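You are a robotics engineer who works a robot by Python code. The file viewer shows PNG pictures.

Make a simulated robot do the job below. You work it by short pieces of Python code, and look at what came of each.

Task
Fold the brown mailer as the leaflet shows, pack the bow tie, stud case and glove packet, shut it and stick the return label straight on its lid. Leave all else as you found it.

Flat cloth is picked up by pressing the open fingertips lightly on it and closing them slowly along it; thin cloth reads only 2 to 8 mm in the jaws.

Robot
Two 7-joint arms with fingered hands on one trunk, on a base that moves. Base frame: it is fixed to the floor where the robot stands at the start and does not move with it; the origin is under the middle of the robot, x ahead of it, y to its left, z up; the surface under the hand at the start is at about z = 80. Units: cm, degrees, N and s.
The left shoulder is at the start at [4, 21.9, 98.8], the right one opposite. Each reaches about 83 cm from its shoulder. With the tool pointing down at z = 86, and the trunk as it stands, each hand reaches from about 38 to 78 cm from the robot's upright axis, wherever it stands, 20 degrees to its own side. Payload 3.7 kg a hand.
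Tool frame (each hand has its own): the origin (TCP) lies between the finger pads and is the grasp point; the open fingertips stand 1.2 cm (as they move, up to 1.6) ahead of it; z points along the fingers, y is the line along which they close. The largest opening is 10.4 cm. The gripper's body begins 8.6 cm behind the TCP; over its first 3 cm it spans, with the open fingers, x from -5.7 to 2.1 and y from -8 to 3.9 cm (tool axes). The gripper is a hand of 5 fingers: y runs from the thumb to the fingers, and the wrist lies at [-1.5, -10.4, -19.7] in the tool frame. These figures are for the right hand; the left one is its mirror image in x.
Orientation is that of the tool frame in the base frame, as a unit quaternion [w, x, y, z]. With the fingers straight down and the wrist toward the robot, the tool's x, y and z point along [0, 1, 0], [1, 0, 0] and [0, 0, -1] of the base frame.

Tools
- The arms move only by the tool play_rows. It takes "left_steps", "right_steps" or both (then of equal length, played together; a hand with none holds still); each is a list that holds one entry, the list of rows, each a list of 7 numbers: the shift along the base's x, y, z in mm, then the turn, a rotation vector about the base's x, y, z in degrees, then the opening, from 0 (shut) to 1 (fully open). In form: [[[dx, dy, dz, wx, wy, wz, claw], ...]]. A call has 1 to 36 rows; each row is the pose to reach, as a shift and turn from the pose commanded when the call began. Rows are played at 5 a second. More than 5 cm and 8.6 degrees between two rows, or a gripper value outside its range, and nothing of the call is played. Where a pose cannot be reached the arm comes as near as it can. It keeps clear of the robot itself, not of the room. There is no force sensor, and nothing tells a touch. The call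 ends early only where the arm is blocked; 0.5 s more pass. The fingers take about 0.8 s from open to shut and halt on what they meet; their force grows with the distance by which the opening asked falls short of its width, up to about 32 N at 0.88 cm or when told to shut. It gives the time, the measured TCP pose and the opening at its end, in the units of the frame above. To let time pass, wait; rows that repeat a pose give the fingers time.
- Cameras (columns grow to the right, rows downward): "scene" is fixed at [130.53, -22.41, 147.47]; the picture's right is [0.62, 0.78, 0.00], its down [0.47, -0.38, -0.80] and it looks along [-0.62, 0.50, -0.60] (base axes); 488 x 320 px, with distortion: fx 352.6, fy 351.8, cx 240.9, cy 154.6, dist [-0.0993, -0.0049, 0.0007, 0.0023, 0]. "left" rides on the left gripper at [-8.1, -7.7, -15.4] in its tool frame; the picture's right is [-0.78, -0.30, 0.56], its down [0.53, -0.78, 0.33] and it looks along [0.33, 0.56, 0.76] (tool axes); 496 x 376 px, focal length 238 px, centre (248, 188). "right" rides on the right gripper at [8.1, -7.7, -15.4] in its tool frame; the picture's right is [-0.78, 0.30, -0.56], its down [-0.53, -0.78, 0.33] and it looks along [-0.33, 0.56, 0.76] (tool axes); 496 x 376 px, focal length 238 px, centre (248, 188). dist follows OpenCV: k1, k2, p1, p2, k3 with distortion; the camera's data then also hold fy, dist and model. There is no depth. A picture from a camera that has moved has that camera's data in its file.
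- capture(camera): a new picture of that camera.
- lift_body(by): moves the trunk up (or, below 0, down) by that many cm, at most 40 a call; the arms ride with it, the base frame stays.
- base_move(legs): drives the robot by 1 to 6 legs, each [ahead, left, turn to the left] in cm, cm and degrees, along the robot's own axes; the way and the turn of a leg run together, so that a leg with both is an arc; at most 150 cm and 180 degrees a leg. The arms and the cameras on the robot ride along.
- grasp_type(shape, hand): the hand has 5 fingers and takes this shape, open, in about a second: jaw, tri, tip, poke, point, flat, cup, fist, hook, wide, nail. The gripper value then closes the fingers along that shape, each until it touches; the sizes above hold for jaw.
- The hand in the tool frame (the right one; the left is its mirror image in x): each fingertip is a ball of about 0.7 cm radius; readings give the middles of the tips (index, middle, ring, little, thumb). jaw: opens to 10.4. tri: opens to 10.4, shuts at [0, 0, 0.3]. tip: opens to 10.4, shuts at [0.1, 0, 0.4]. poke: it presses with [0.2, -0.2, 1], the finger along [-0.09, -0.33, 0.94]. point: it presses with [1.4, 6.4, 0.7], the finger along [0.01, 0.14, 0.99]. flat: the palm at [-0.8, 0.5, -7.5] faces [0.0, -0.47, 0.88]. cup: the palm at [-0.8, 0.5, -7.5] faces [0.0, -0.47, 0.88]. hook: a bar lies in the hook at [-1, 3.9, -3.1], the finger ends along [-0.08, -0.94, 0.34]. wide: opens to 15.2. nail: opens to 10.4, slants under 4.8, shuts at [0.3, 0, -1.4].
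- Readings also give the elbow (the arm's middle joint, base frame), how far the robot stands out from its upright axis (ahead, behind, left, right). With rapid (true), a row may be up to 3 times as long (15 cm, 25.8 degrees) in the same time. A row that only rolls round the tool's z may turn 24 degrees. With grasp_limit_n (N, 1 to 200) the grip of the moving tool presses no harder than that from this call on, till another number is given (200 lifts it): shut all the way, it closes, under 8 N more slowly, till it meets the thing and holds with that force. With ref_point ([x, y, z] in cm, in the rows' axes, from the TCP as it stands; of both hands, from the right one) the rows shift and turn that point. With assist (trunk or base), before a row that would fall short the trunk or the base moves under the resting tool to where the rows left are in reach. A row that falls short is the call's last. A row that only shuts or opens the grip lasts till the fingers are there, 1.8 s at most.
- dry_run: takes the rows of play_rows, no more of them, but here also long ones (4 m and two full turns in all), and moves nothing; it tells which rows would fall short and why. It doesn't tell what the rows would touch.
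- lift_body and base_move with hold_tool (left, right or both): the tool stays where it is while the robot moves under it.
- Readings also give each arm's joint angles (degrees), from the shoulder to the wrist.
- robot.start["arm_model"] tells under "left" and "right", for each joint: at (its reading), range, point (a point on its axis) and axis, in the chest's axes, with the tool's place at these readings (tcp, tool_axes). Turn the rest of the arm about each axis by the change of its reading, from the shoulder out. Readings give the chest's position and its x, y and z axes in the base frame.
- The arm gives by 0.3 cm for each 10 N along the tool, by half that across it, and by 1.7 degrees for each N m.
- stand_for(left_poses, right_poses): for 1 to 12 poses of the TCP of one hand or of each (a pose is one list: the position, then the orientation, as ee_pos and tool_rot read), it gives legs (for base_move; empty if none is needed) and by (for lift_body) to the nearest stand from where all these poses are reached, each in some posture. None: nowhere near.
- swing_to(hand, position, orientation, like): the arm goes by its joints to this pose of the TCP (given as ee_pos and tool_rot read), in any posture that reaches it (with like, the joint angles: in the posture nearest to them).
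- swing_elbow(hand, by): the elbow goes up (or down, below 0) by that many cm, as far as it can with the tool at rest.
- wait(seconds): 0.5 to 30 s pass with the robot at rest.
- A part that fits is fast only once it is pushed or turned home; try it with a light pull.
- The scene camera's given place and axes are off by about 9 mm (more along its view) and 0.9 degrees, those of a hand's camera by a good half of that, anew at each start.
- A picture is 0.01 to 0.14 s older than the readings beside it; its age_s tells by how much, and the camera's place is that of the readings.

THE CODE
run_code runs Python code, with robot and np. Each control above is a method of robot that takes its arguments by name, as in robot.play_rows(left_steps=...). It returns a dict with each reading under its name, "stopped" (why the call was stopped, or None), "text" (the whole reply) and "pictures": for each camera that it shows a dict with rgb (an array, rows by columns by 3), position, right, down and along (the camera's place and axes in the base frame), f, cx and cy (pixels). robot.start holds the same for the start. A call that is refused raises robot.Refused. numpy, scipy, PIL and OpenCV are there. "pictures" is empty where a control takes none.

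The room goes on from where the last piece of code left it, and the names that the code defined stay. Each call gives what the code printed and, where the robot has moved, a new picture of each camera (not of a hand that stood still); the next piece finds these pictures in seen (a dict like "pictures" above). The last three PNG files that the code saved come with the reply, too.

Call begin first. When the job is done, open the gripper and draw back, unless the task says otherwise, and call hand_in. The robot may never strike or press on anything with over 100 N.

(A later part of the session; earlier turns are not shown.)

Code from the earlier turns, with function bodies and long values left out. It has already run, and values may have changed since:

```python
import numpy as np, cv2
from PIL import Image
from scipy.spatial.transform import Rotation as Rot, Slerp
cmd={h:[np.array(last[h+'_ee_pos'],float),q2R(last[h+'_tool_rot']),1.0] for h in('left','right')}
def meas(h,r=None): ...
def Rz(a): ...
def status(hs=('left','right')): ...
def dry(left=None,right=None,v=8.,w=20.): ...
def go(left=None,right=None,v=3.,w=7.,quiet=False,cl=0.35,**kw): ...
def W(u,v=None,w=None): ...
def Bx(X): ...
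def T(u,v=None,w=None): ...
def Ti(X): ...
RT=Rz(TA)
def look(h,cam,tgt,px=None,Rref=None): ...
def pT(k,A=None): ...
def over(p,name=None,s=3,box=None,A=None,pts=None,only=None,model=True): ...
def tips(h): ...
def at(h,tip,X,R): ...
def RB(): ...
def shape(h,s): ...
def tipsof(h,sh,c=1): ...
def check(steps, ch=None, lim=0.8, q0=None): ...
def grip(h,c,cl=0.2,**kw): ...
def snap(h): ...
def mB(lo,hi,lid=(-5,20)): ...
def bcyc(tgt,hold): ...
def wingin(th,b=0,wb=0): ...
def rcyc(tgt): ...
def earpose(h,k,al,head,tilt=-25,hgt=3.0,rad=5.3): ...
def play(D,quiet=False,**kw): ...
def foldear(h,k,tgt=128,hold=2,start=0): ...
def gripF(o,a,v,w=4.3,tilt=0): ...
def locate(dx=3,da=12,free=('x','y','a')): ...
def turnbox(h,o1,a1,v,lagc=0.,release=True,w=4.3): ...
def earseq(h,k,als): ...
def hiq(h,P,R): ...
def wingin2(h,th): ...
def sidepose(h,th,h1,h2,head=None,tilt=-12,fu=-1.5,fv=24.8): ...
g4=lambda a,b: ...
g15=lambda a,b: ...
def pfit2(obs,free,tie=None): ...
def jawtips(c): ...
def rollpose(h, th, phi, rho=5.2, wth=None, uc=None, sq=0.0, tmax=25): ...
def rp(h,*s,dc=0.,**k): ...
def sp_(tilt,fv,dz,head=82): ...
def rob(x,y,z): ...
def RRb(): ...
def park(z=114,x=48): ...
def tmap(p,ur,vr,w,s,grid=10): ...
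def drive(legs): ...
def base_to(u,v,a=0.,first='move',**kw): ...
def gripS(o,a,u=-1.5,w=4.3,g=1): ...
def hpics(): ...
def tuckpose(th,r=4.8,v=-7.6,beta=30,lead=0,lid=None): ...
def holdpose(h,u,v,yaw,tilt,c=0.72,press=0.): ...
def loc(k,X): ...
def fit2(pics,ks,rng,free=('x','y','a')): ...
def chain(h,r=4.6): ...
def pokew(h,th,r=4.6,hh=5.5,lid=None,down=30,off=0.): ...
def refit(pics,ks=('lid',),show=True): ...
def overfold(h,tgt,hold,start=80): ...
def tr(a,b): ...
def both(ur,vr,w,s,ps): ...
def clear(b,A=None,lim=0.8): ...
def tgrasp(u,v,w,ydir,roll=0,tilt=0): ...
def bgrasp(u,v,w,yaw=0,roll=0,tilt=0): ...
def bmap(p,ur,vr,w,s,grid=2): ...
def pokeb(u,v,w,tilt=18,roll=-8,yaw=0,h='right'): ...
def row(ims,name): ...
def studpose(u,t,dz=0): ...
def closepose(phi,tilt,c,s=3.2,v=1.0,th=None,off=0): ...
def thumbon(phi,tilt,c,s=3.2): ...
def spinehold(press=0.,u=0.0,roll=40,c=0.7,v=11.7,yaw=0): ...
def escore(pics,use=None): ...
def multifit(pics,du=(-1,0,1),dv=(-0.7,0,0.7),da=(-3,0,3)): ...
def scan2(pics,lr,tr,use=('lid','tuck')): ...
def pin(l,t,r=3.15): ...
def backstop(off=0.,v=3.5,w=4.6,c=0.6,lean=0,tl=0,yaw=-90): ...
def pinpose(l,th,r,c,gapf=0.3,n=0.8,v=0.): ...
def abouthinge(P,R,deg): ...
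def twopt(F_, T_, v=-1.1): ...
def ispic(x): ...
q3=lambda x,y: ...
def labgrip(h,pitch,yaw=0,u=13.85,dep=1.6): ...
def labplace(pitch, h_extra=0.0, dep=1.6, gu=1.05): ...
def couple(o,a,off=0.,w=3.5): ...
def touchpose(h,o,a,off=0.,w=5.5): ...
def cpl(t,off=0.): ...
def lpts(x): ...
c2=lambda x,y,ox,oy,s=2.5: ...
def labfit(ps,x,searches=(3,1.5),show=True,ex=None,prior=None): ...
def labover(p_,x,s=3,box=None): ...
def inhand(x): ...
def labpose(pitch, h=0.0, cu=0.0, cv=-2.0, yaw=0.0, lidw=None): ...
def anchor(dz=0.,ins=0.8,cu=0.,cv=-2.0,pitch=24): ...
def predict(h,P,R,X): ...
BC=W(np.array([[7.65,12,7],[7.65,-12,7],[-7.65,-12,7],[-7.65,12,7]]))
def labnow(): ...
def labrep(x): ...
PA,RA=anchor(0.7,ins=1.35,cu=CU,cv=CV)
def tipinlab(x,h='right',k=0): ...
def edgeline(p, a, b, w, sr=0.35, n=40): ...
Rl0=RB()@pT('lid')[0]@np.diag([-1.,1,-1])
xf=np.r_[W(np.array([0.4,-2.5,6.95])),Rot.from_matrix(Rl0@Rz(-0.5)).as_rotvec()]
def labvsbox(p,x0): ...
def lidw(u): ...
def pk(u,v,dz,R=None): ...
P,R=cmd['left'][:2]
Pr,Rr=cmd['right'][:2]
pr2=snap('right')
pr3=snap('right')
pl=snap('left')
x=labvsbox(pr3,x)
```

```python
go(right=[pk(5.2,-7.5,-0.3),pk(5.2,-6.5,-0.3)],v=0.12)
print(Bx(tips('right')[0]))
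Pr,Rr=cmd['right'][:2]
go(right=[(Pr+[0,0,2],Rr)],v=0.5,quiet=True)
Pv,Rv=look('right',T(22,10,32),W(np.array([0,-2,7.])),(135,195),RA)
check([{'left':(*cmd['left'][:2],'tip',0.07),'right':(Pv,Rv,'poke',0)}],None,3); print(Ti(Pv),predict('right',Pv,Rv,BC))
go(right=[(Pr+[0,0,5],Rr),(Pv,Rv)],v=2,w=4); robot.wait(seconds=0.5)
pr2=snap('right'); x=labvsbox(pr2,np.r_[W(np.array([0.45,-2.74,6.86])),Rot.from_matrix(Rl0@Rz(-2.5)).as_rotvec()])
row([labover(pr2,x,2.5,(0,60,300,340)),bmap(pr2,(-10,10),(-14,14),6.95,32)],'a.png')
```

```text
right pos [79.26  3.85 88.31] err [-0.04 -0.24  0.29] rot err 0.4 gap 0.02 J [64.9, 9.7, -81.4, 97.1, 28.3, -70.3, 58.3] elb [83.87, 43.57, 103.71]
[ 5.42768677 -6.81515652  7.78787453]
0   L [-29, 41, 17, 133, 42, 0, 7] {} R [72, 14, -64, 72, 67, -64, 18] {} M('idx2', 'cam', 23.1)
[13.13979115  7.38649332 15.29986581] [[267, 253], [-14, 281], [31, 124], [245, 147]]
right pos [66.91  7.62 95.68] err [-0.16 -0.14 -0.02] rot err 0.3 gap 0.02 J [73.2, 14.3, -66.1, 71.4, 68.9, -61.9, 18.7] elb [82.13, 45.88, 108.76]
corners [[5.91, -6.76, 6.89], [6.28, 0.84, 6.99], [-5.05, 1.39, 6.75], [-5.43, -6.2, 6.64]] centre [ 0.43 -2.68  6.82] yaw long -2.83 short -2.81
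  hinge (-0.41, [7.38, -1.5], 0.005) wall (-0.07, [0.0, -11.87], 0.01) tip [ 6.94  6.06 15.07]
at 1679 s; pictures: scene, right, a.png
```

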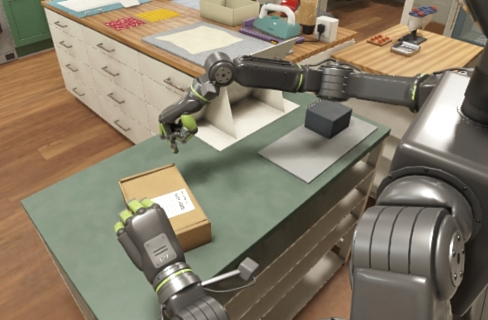

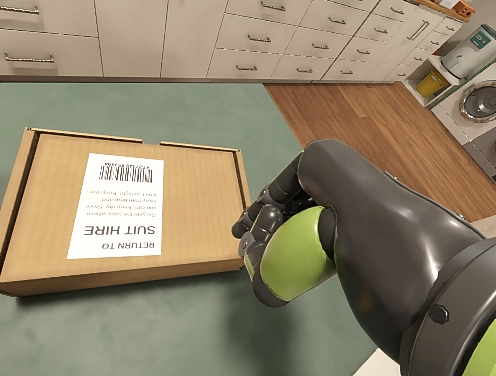

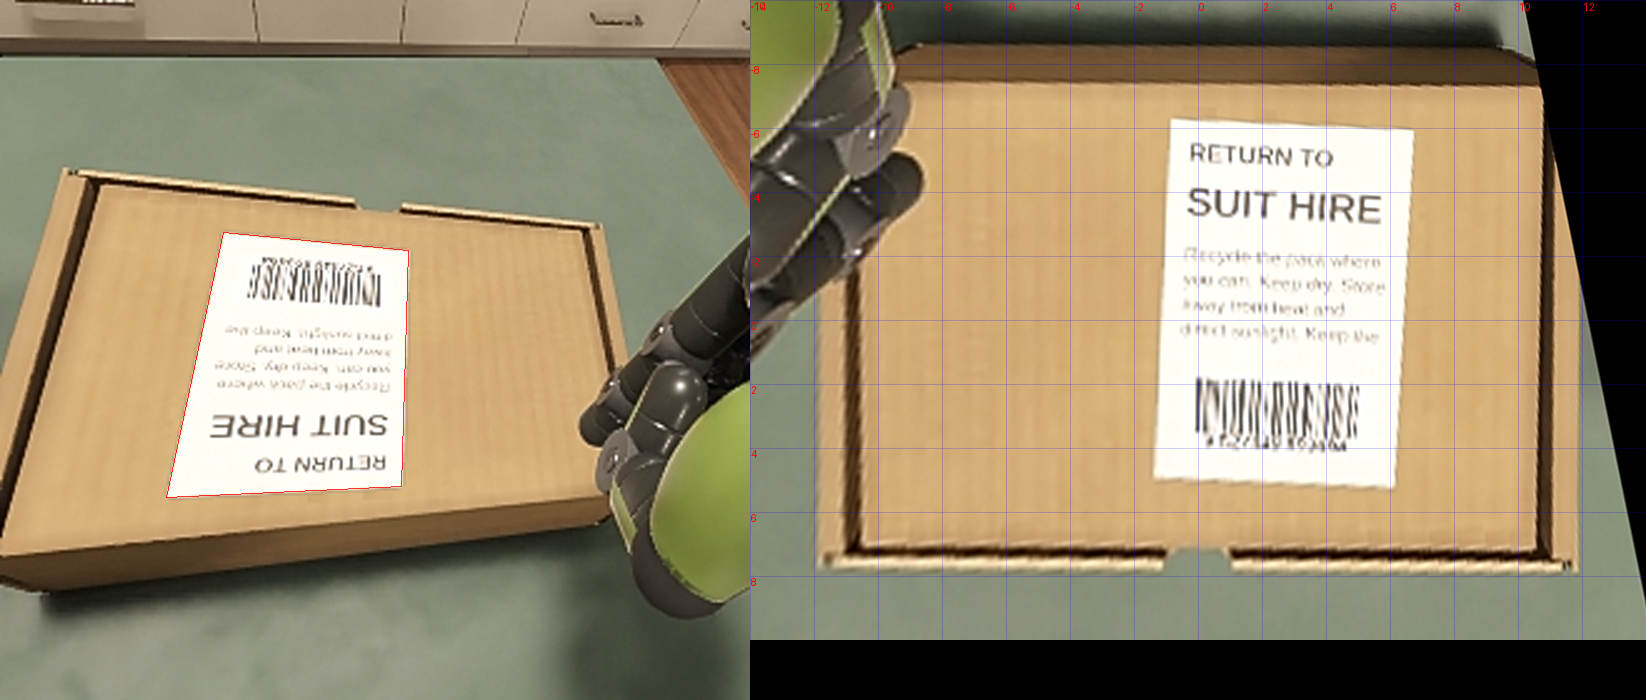

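```python
Rx_=Rot.from_rotvec(x[3:6]).as_matrix()
pts=[(0,0),(0,2.7),(4.5,2.7),(4.5,0),(4.5,-2.7),(0,-2.7),(-4.5,-2.7),(-4.5,0),(-4.5,2.7),(0,0)]
UV=[Bx(x[:3]+Rx_@[a,b,0])[:2] for a,b in pts]
check([{'left':(*cmd['left'][:2],'tip',0.07),'right':(*pk(u,v,0),'poke',0)} for u,v in (UV[2],UV[4],UV[6],UV[8])],None,0.5)
go(right=[pk(*UV[0],4)],v=2,w=4,quiet=True)
for u,v in UV[:5]:
    go(right=[pk(u,v,1.0)],v=1.5,quiet=True)
    go(right=[pk(u,v,0.2),pk(u,v,-0.55),pk(u,v,-0.55),pk(u,v,-0.55),pk(u,v,-0.55)],v=0.3,quiet=True)
    print(np.round([u,v],1),'err z %.2f'%(meas('right')[0][2]-cmd['right'][0][2]),Bx(tips('right')[0]).round(2))
    go(right=[pk(u,v,1.0)],v=0.6,quiet=True)
```

```text
0   L [-29, 41, 17, 133, 42, 1, 8] {} R [62, 10, -73, 88, 31, -66, 45] {'lid': ('idx2', 0.0)} M('idx2', 'cam', 13.2)
1   L [-29, 41, 17, 133, 42, 1, 8] {} R [60, 8, -75, 95, 26, -72, 51] {'lid': ('idx2', 0.0)} M('cam', 'cam', 11.7)
2   L [-29, 41, 17, 133, 42, 1, 8] {} R [65, -7, -77, 70, 28, -64, 49] {'lid': ('idx2', 0.0)} M('th2', 'cam', 3.4)
3   L [-29, 41, 17, 133, 42, 1, 8] {} R [67, -6, -75, 62, 34, -57, 41] {'lid': ('idx2', 0.0)} M('idx2', 'cam', 5.0)
[ 0.4 -2.7] err z 0.63 [ 0.43 -2.66  7.61]
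[0.6 0. ] err z 0.50 [0.58 0.08 7.36]
[ 5.1 -0.2] err z 0.55 [ 5.03 -0.16  7.57]
[ 4.9 -2.9] err z 0.67 [ 4.8  -2.58  7.74]
[ 4.8 -5.6] err z 0.60 [ 4.76 -5.5   7.72]
at 1700 s; pictures: scene, right
```

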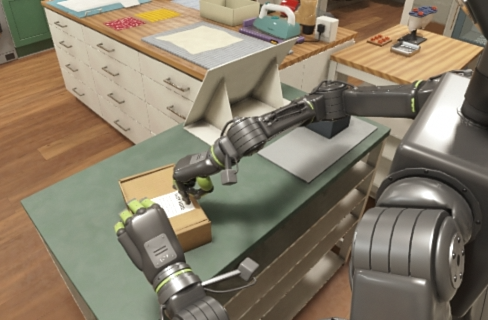

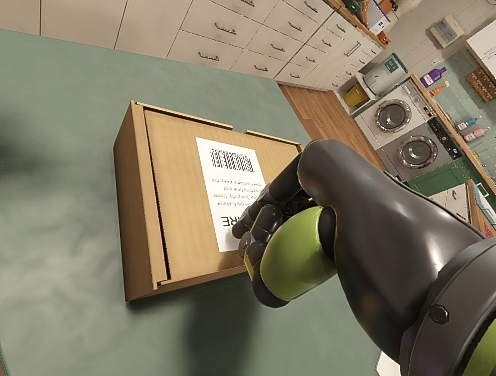

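```python
P,R=cmd['left'][:2]; Pn=P+RB()@[-9,1,0]
check([{'left':(Pn,R,'tip',0.07),'right':(*pk(u,v,0),'poke',0)} for u,v in (UV[5],UV[6],UV[8])],None,0.5)
print(dry(left=[(Pn,R)]))
go(left=[(Pn,R)],v=1.5)
for u,v in UV[5:]:
    go(right=[pk(u,v,1.0)],v=1.5,quiet=True)
    go(right=[pk(u,v,0.2),pk(u,v,-0.55),pk(u,v,-0.55),pk(u,v,-0.55),pk(u,v,-0.55)],v=0.3,quiet=True)
    print(np.round([u,v],1),'err z %.2f'%(meas('right')[0][2]-cmd['right'][0][2]),Bx(tips('right')[0]).round(2))
    go(right=[pk(u,v,1.0)],v=0.6,quiet=True)
go(right=[pk(u,v,5.0),(Pv+[0,0,3],Rv)],v=2,w=4); robot.wait(seconds=2)
pr2=snap('right'); x=labvsbox(pr2,x)
row([labover(pr2,x,2.5,(0,60,300,340)),bmap(pr2,(-10,10),(-14,14),6.95,32)],'a.png')
```

```text
0   L [-26, 56, 18, 117, 38, 13, 24] {} R [62, 1, -76, 84, 27, -68, 50] {'lid': ('idx2', 0.0)} M('cam', 'cam', 13.0)
1   L [-26, 56, 18, 117, 38, 13, 24] {} R [65, -7, -77, 70, 29, -64, 49] {'lid': ('idx2', 0.0)} M('cam', 'cam', 11.2)
2   L [-26, 56, 18, 117, 38, 13, 24] {} R [67, -6, -75, 62, 34, -57, 41] {'lid': ('idx2', 0.0)} M('idx2', 'cam', 13.1)
every row is in reach
left fingertips at the last pose, as now bent (base frame): [[85.7, -19.0, 103.9], [90.9, -20.3, 104.4], [91.6, -21.9, 104.3], [92.3, -23.0, 104.4], [86.5, -19.0, 102.0]]
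left pos [ 86.38 -19.19 103.17] err [ 0.07 -0.2   0.14] rot err 0.3 gap 0.59 J [-26.9, 56.4, 18.0, 117.1, 39.4, 12.3, 23.7] elb [137.83, -17.82, 100.71]
[ 0.3 -5.4] err z 0.51 [ 0.24 -5.39  7.4 ]
[-4.2 -5.2] err z 0.45 [-4.13 -5.19  7.25]
[-4.1 -2.5] err z 0.53 [-3.92 -2.26  7.37]
[-3.9  0.2] err z 0.54 [-4.01  0.2   7.41]
[ 0.4 -2.7] err z 0.55 [ 0.45 -2.74  7.6 ]
right pos [66.81  7.78 98.85] err [-0.26  0.02  0.15] rot err 0.2 gap 0.02 J [79.8, 15.6, -71.0, 71.2, 75.5, -61.4, 20.0] elb [81.11, 46.09, 111.94]
corners [[6.0, -6.81, 7.01], [6.37, 0.78, 7.1], [-4.97, 1.33, 6.85], [-5.34, -6.26, 6.77]] centre [ 0.52 -2.74  6.93] yaw long -2.80 short -2.79
  hinge (-0.42, [7.45, -1.5], 0.007) wall (-0.39, [0.0, -11.98], 0.004) tip [ 7.03  6.18 18.29]
at 1728 s; pictures: scene, right, left, a.png
```

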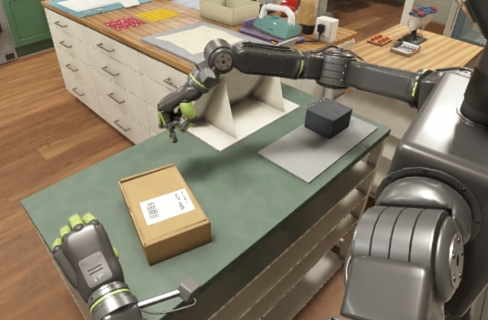

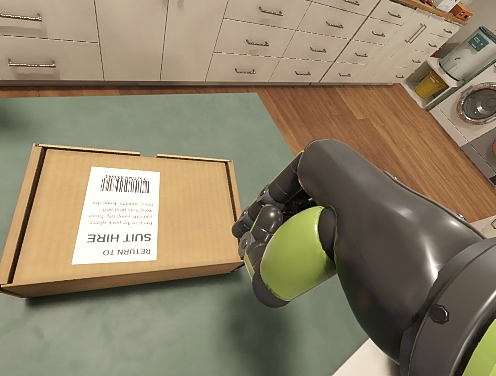

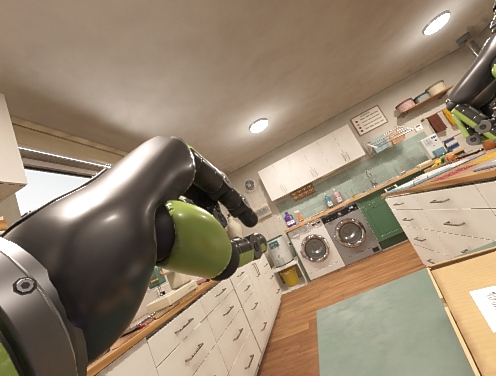

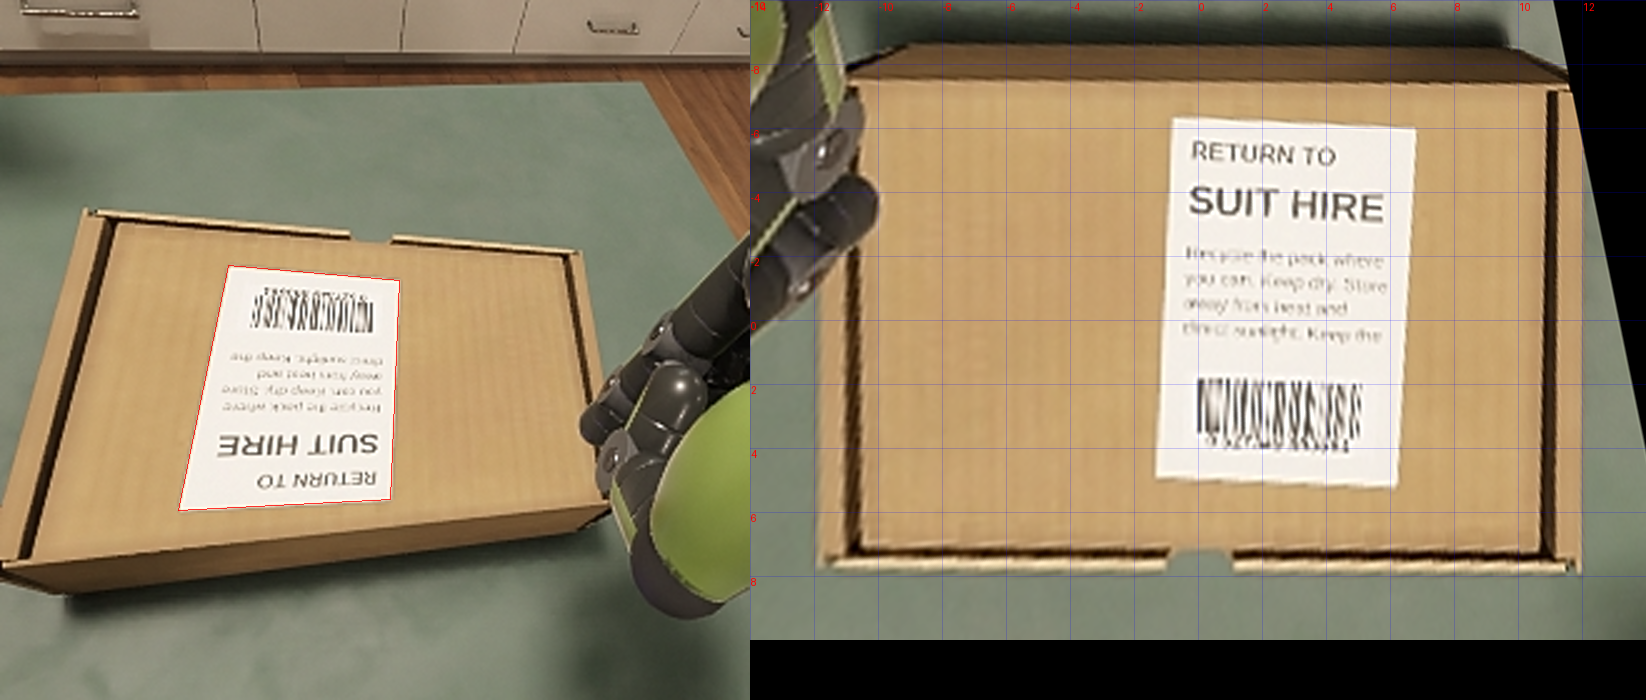

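```python
Pr,Rr=cmd['right'][:2]; Pl,Rl=cmd['left'][:2]
Prn=T(26,20,33); Pln=Pl+RT@[0,0,7]
check([{'left':(Pln,Rl,'jaw',1),'right':(Prn,Rr,'jaw',1)}],None,8)
print(dry(left=[(Pln,Rl)],right=[(Prn,Rr)]))
go(left=[(Pln,Rl)],right=[(Prn,Rr)],v=2)
shape('left','jaw'); shape('right','jaw')
grip('left',1); grip('right',1)
robot.wait(seconds=5); status()
ps=snap('scene'); pr2=snap('right')
s0=robot.start['pictures']['scene']['rgb']
row([Image.fromarray(cv2.resize(i,None,fx=2,fy=2,interpolation=cv2.INTER_CUBIC)) for i in (s0,ps['rgb'])],'a.png')
over(ps,'b.png',8,(100,150,230,280),model=False)
```

```text
0   L [-27, 60, 28, 123, 48, 3, 23] {} R [85, 38, -53, 110, 85, -85, 37] {} M('upper', 'upper', 34.2)
every row is in reach
left fingertips at the last pose, as now bent (base frame): [[85.7, -19.0, 110.9], [90.9, -20.3, 111.4], [91.6, -21.9, 111.3], [92.3, -23.0, 111.4], [86.5, -19.0, 109.0]]
right fingertips at the last pose, as now bent (base frame): [[78.3, 21.7, 113.2], [76.8, 23.5, 117.8], [75.6, 24.9, 118.2], [74.6, 25.7, 118.5], [78.0, 22.5, 117.6]]
left pos [ 86.36 -18.99 110.17] err [0.05 0.   0.14] rot err 0.3 gap 0.59 J [-27.7, 60.3, 28.6, 122.7, 43.4, 2.8, 28.0] elb [137.44, -19.33, 102.87]
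right pos [ 77.89  22.   113.35] err [-0.19 -0.01 -0.05] rot err 0.2 gap 0.02 J [89.1, 40.2, -58.7, 109.3, 88.0, -80.4, 37.1] elb [82.97, 59.57, 117.23]
left pos [ 86.34 -19.02 110.13] err [ 0.03 -0.03  0.1 ] rot err 0.3 gap 10.2 J [-27.7, 60.3, 28.6, 122.7, 43.4, 2.8, 28.0] elb [137.44, -19.33, 102.87]
right pos [ 77.88  21.95 113.35] err [-0.2  -0.06 -0.05] rot err 0.2 gap 10.11 J [89.1, 40.1, -58.7, 109.2, 88.1, -80.4, 37.1] elb [83.07, 59.91, 117.59]
at 1741 s; pictures: scene, right, left, a.png, b.png
```

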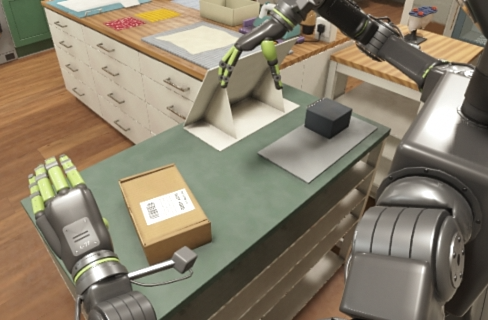

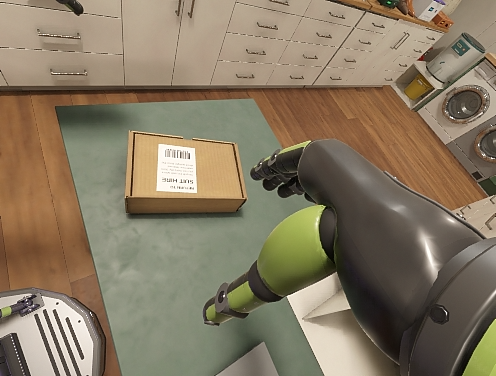

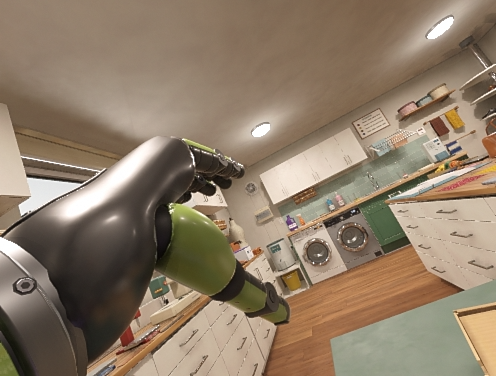

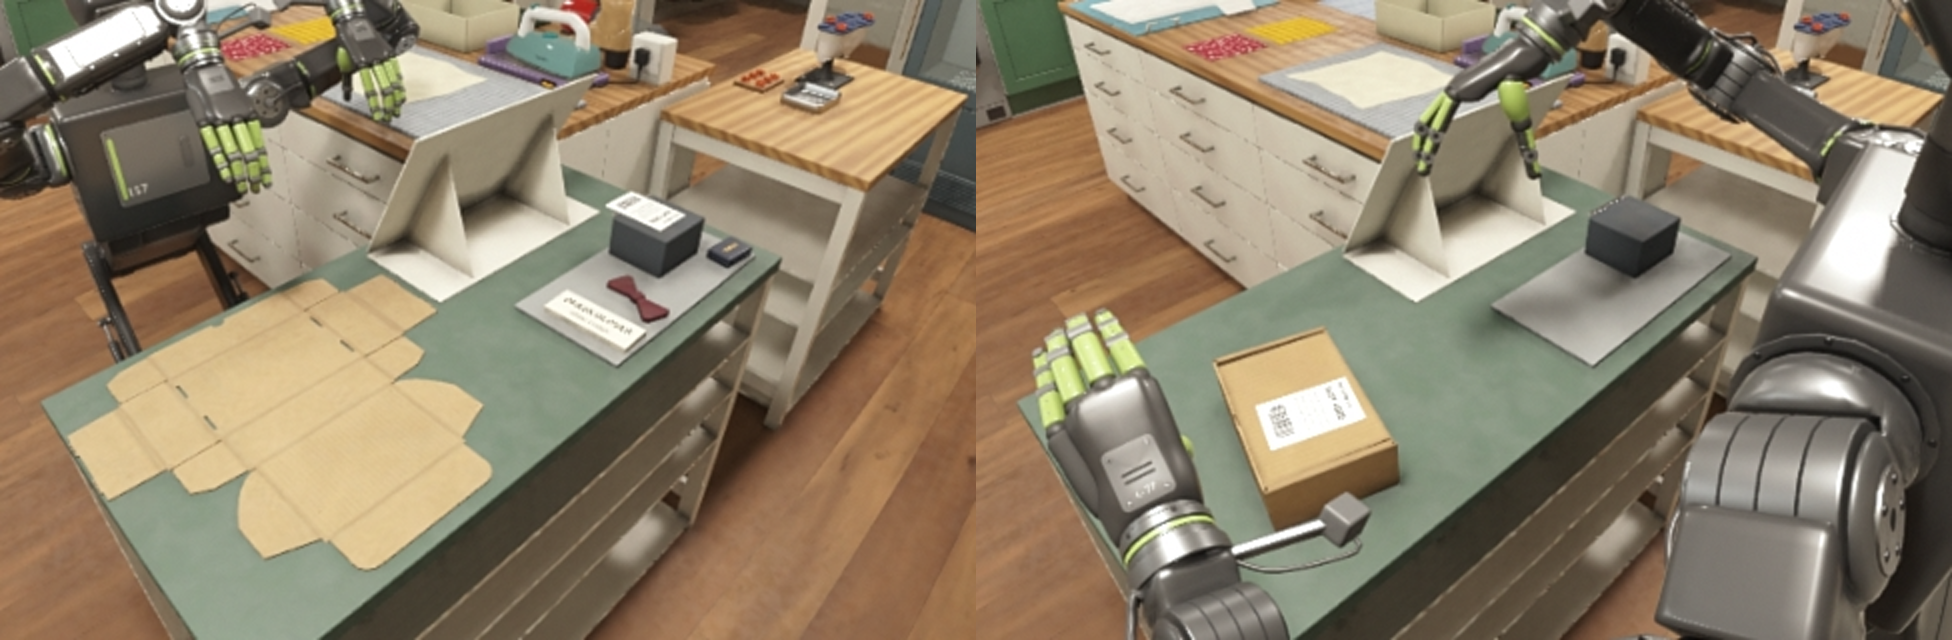

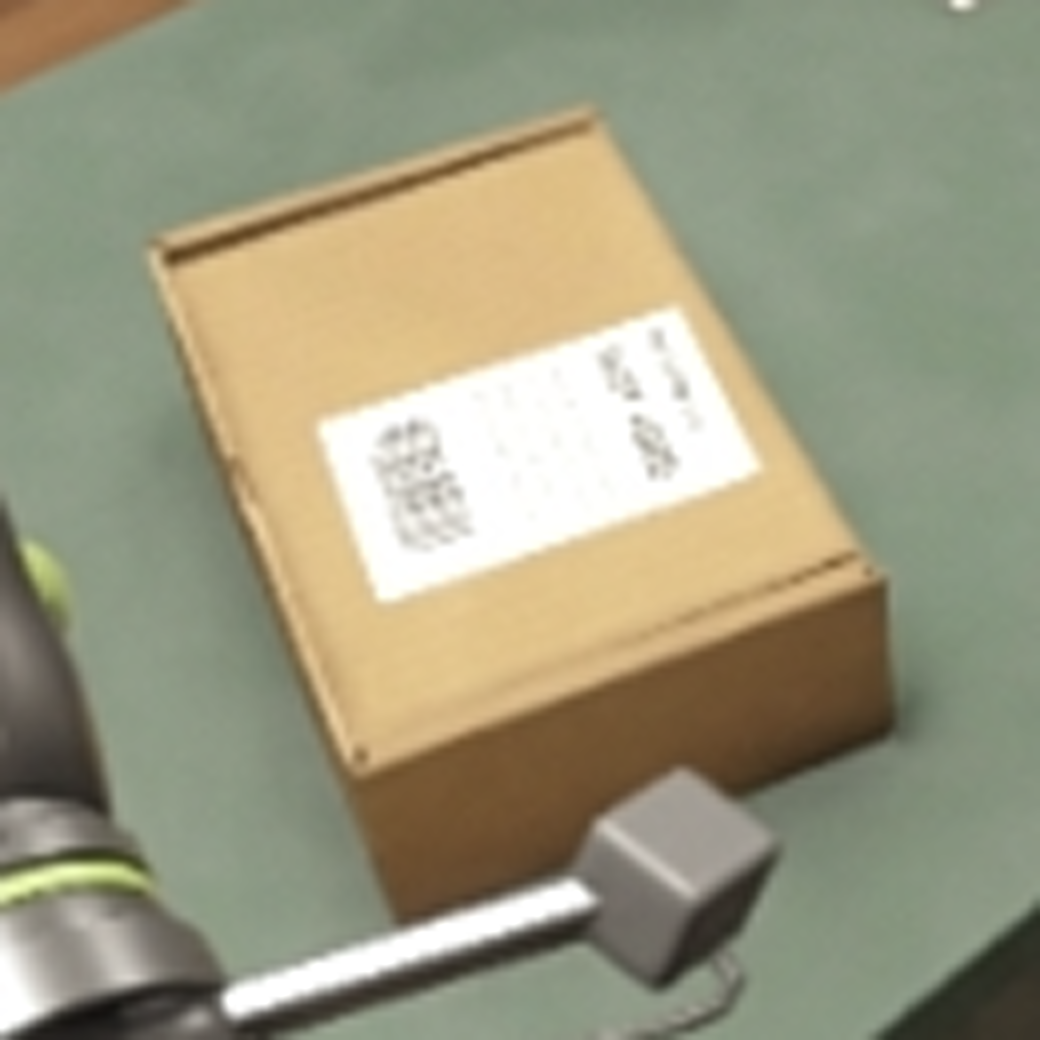

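Request:
hand_in()

```text
Handed in.
```

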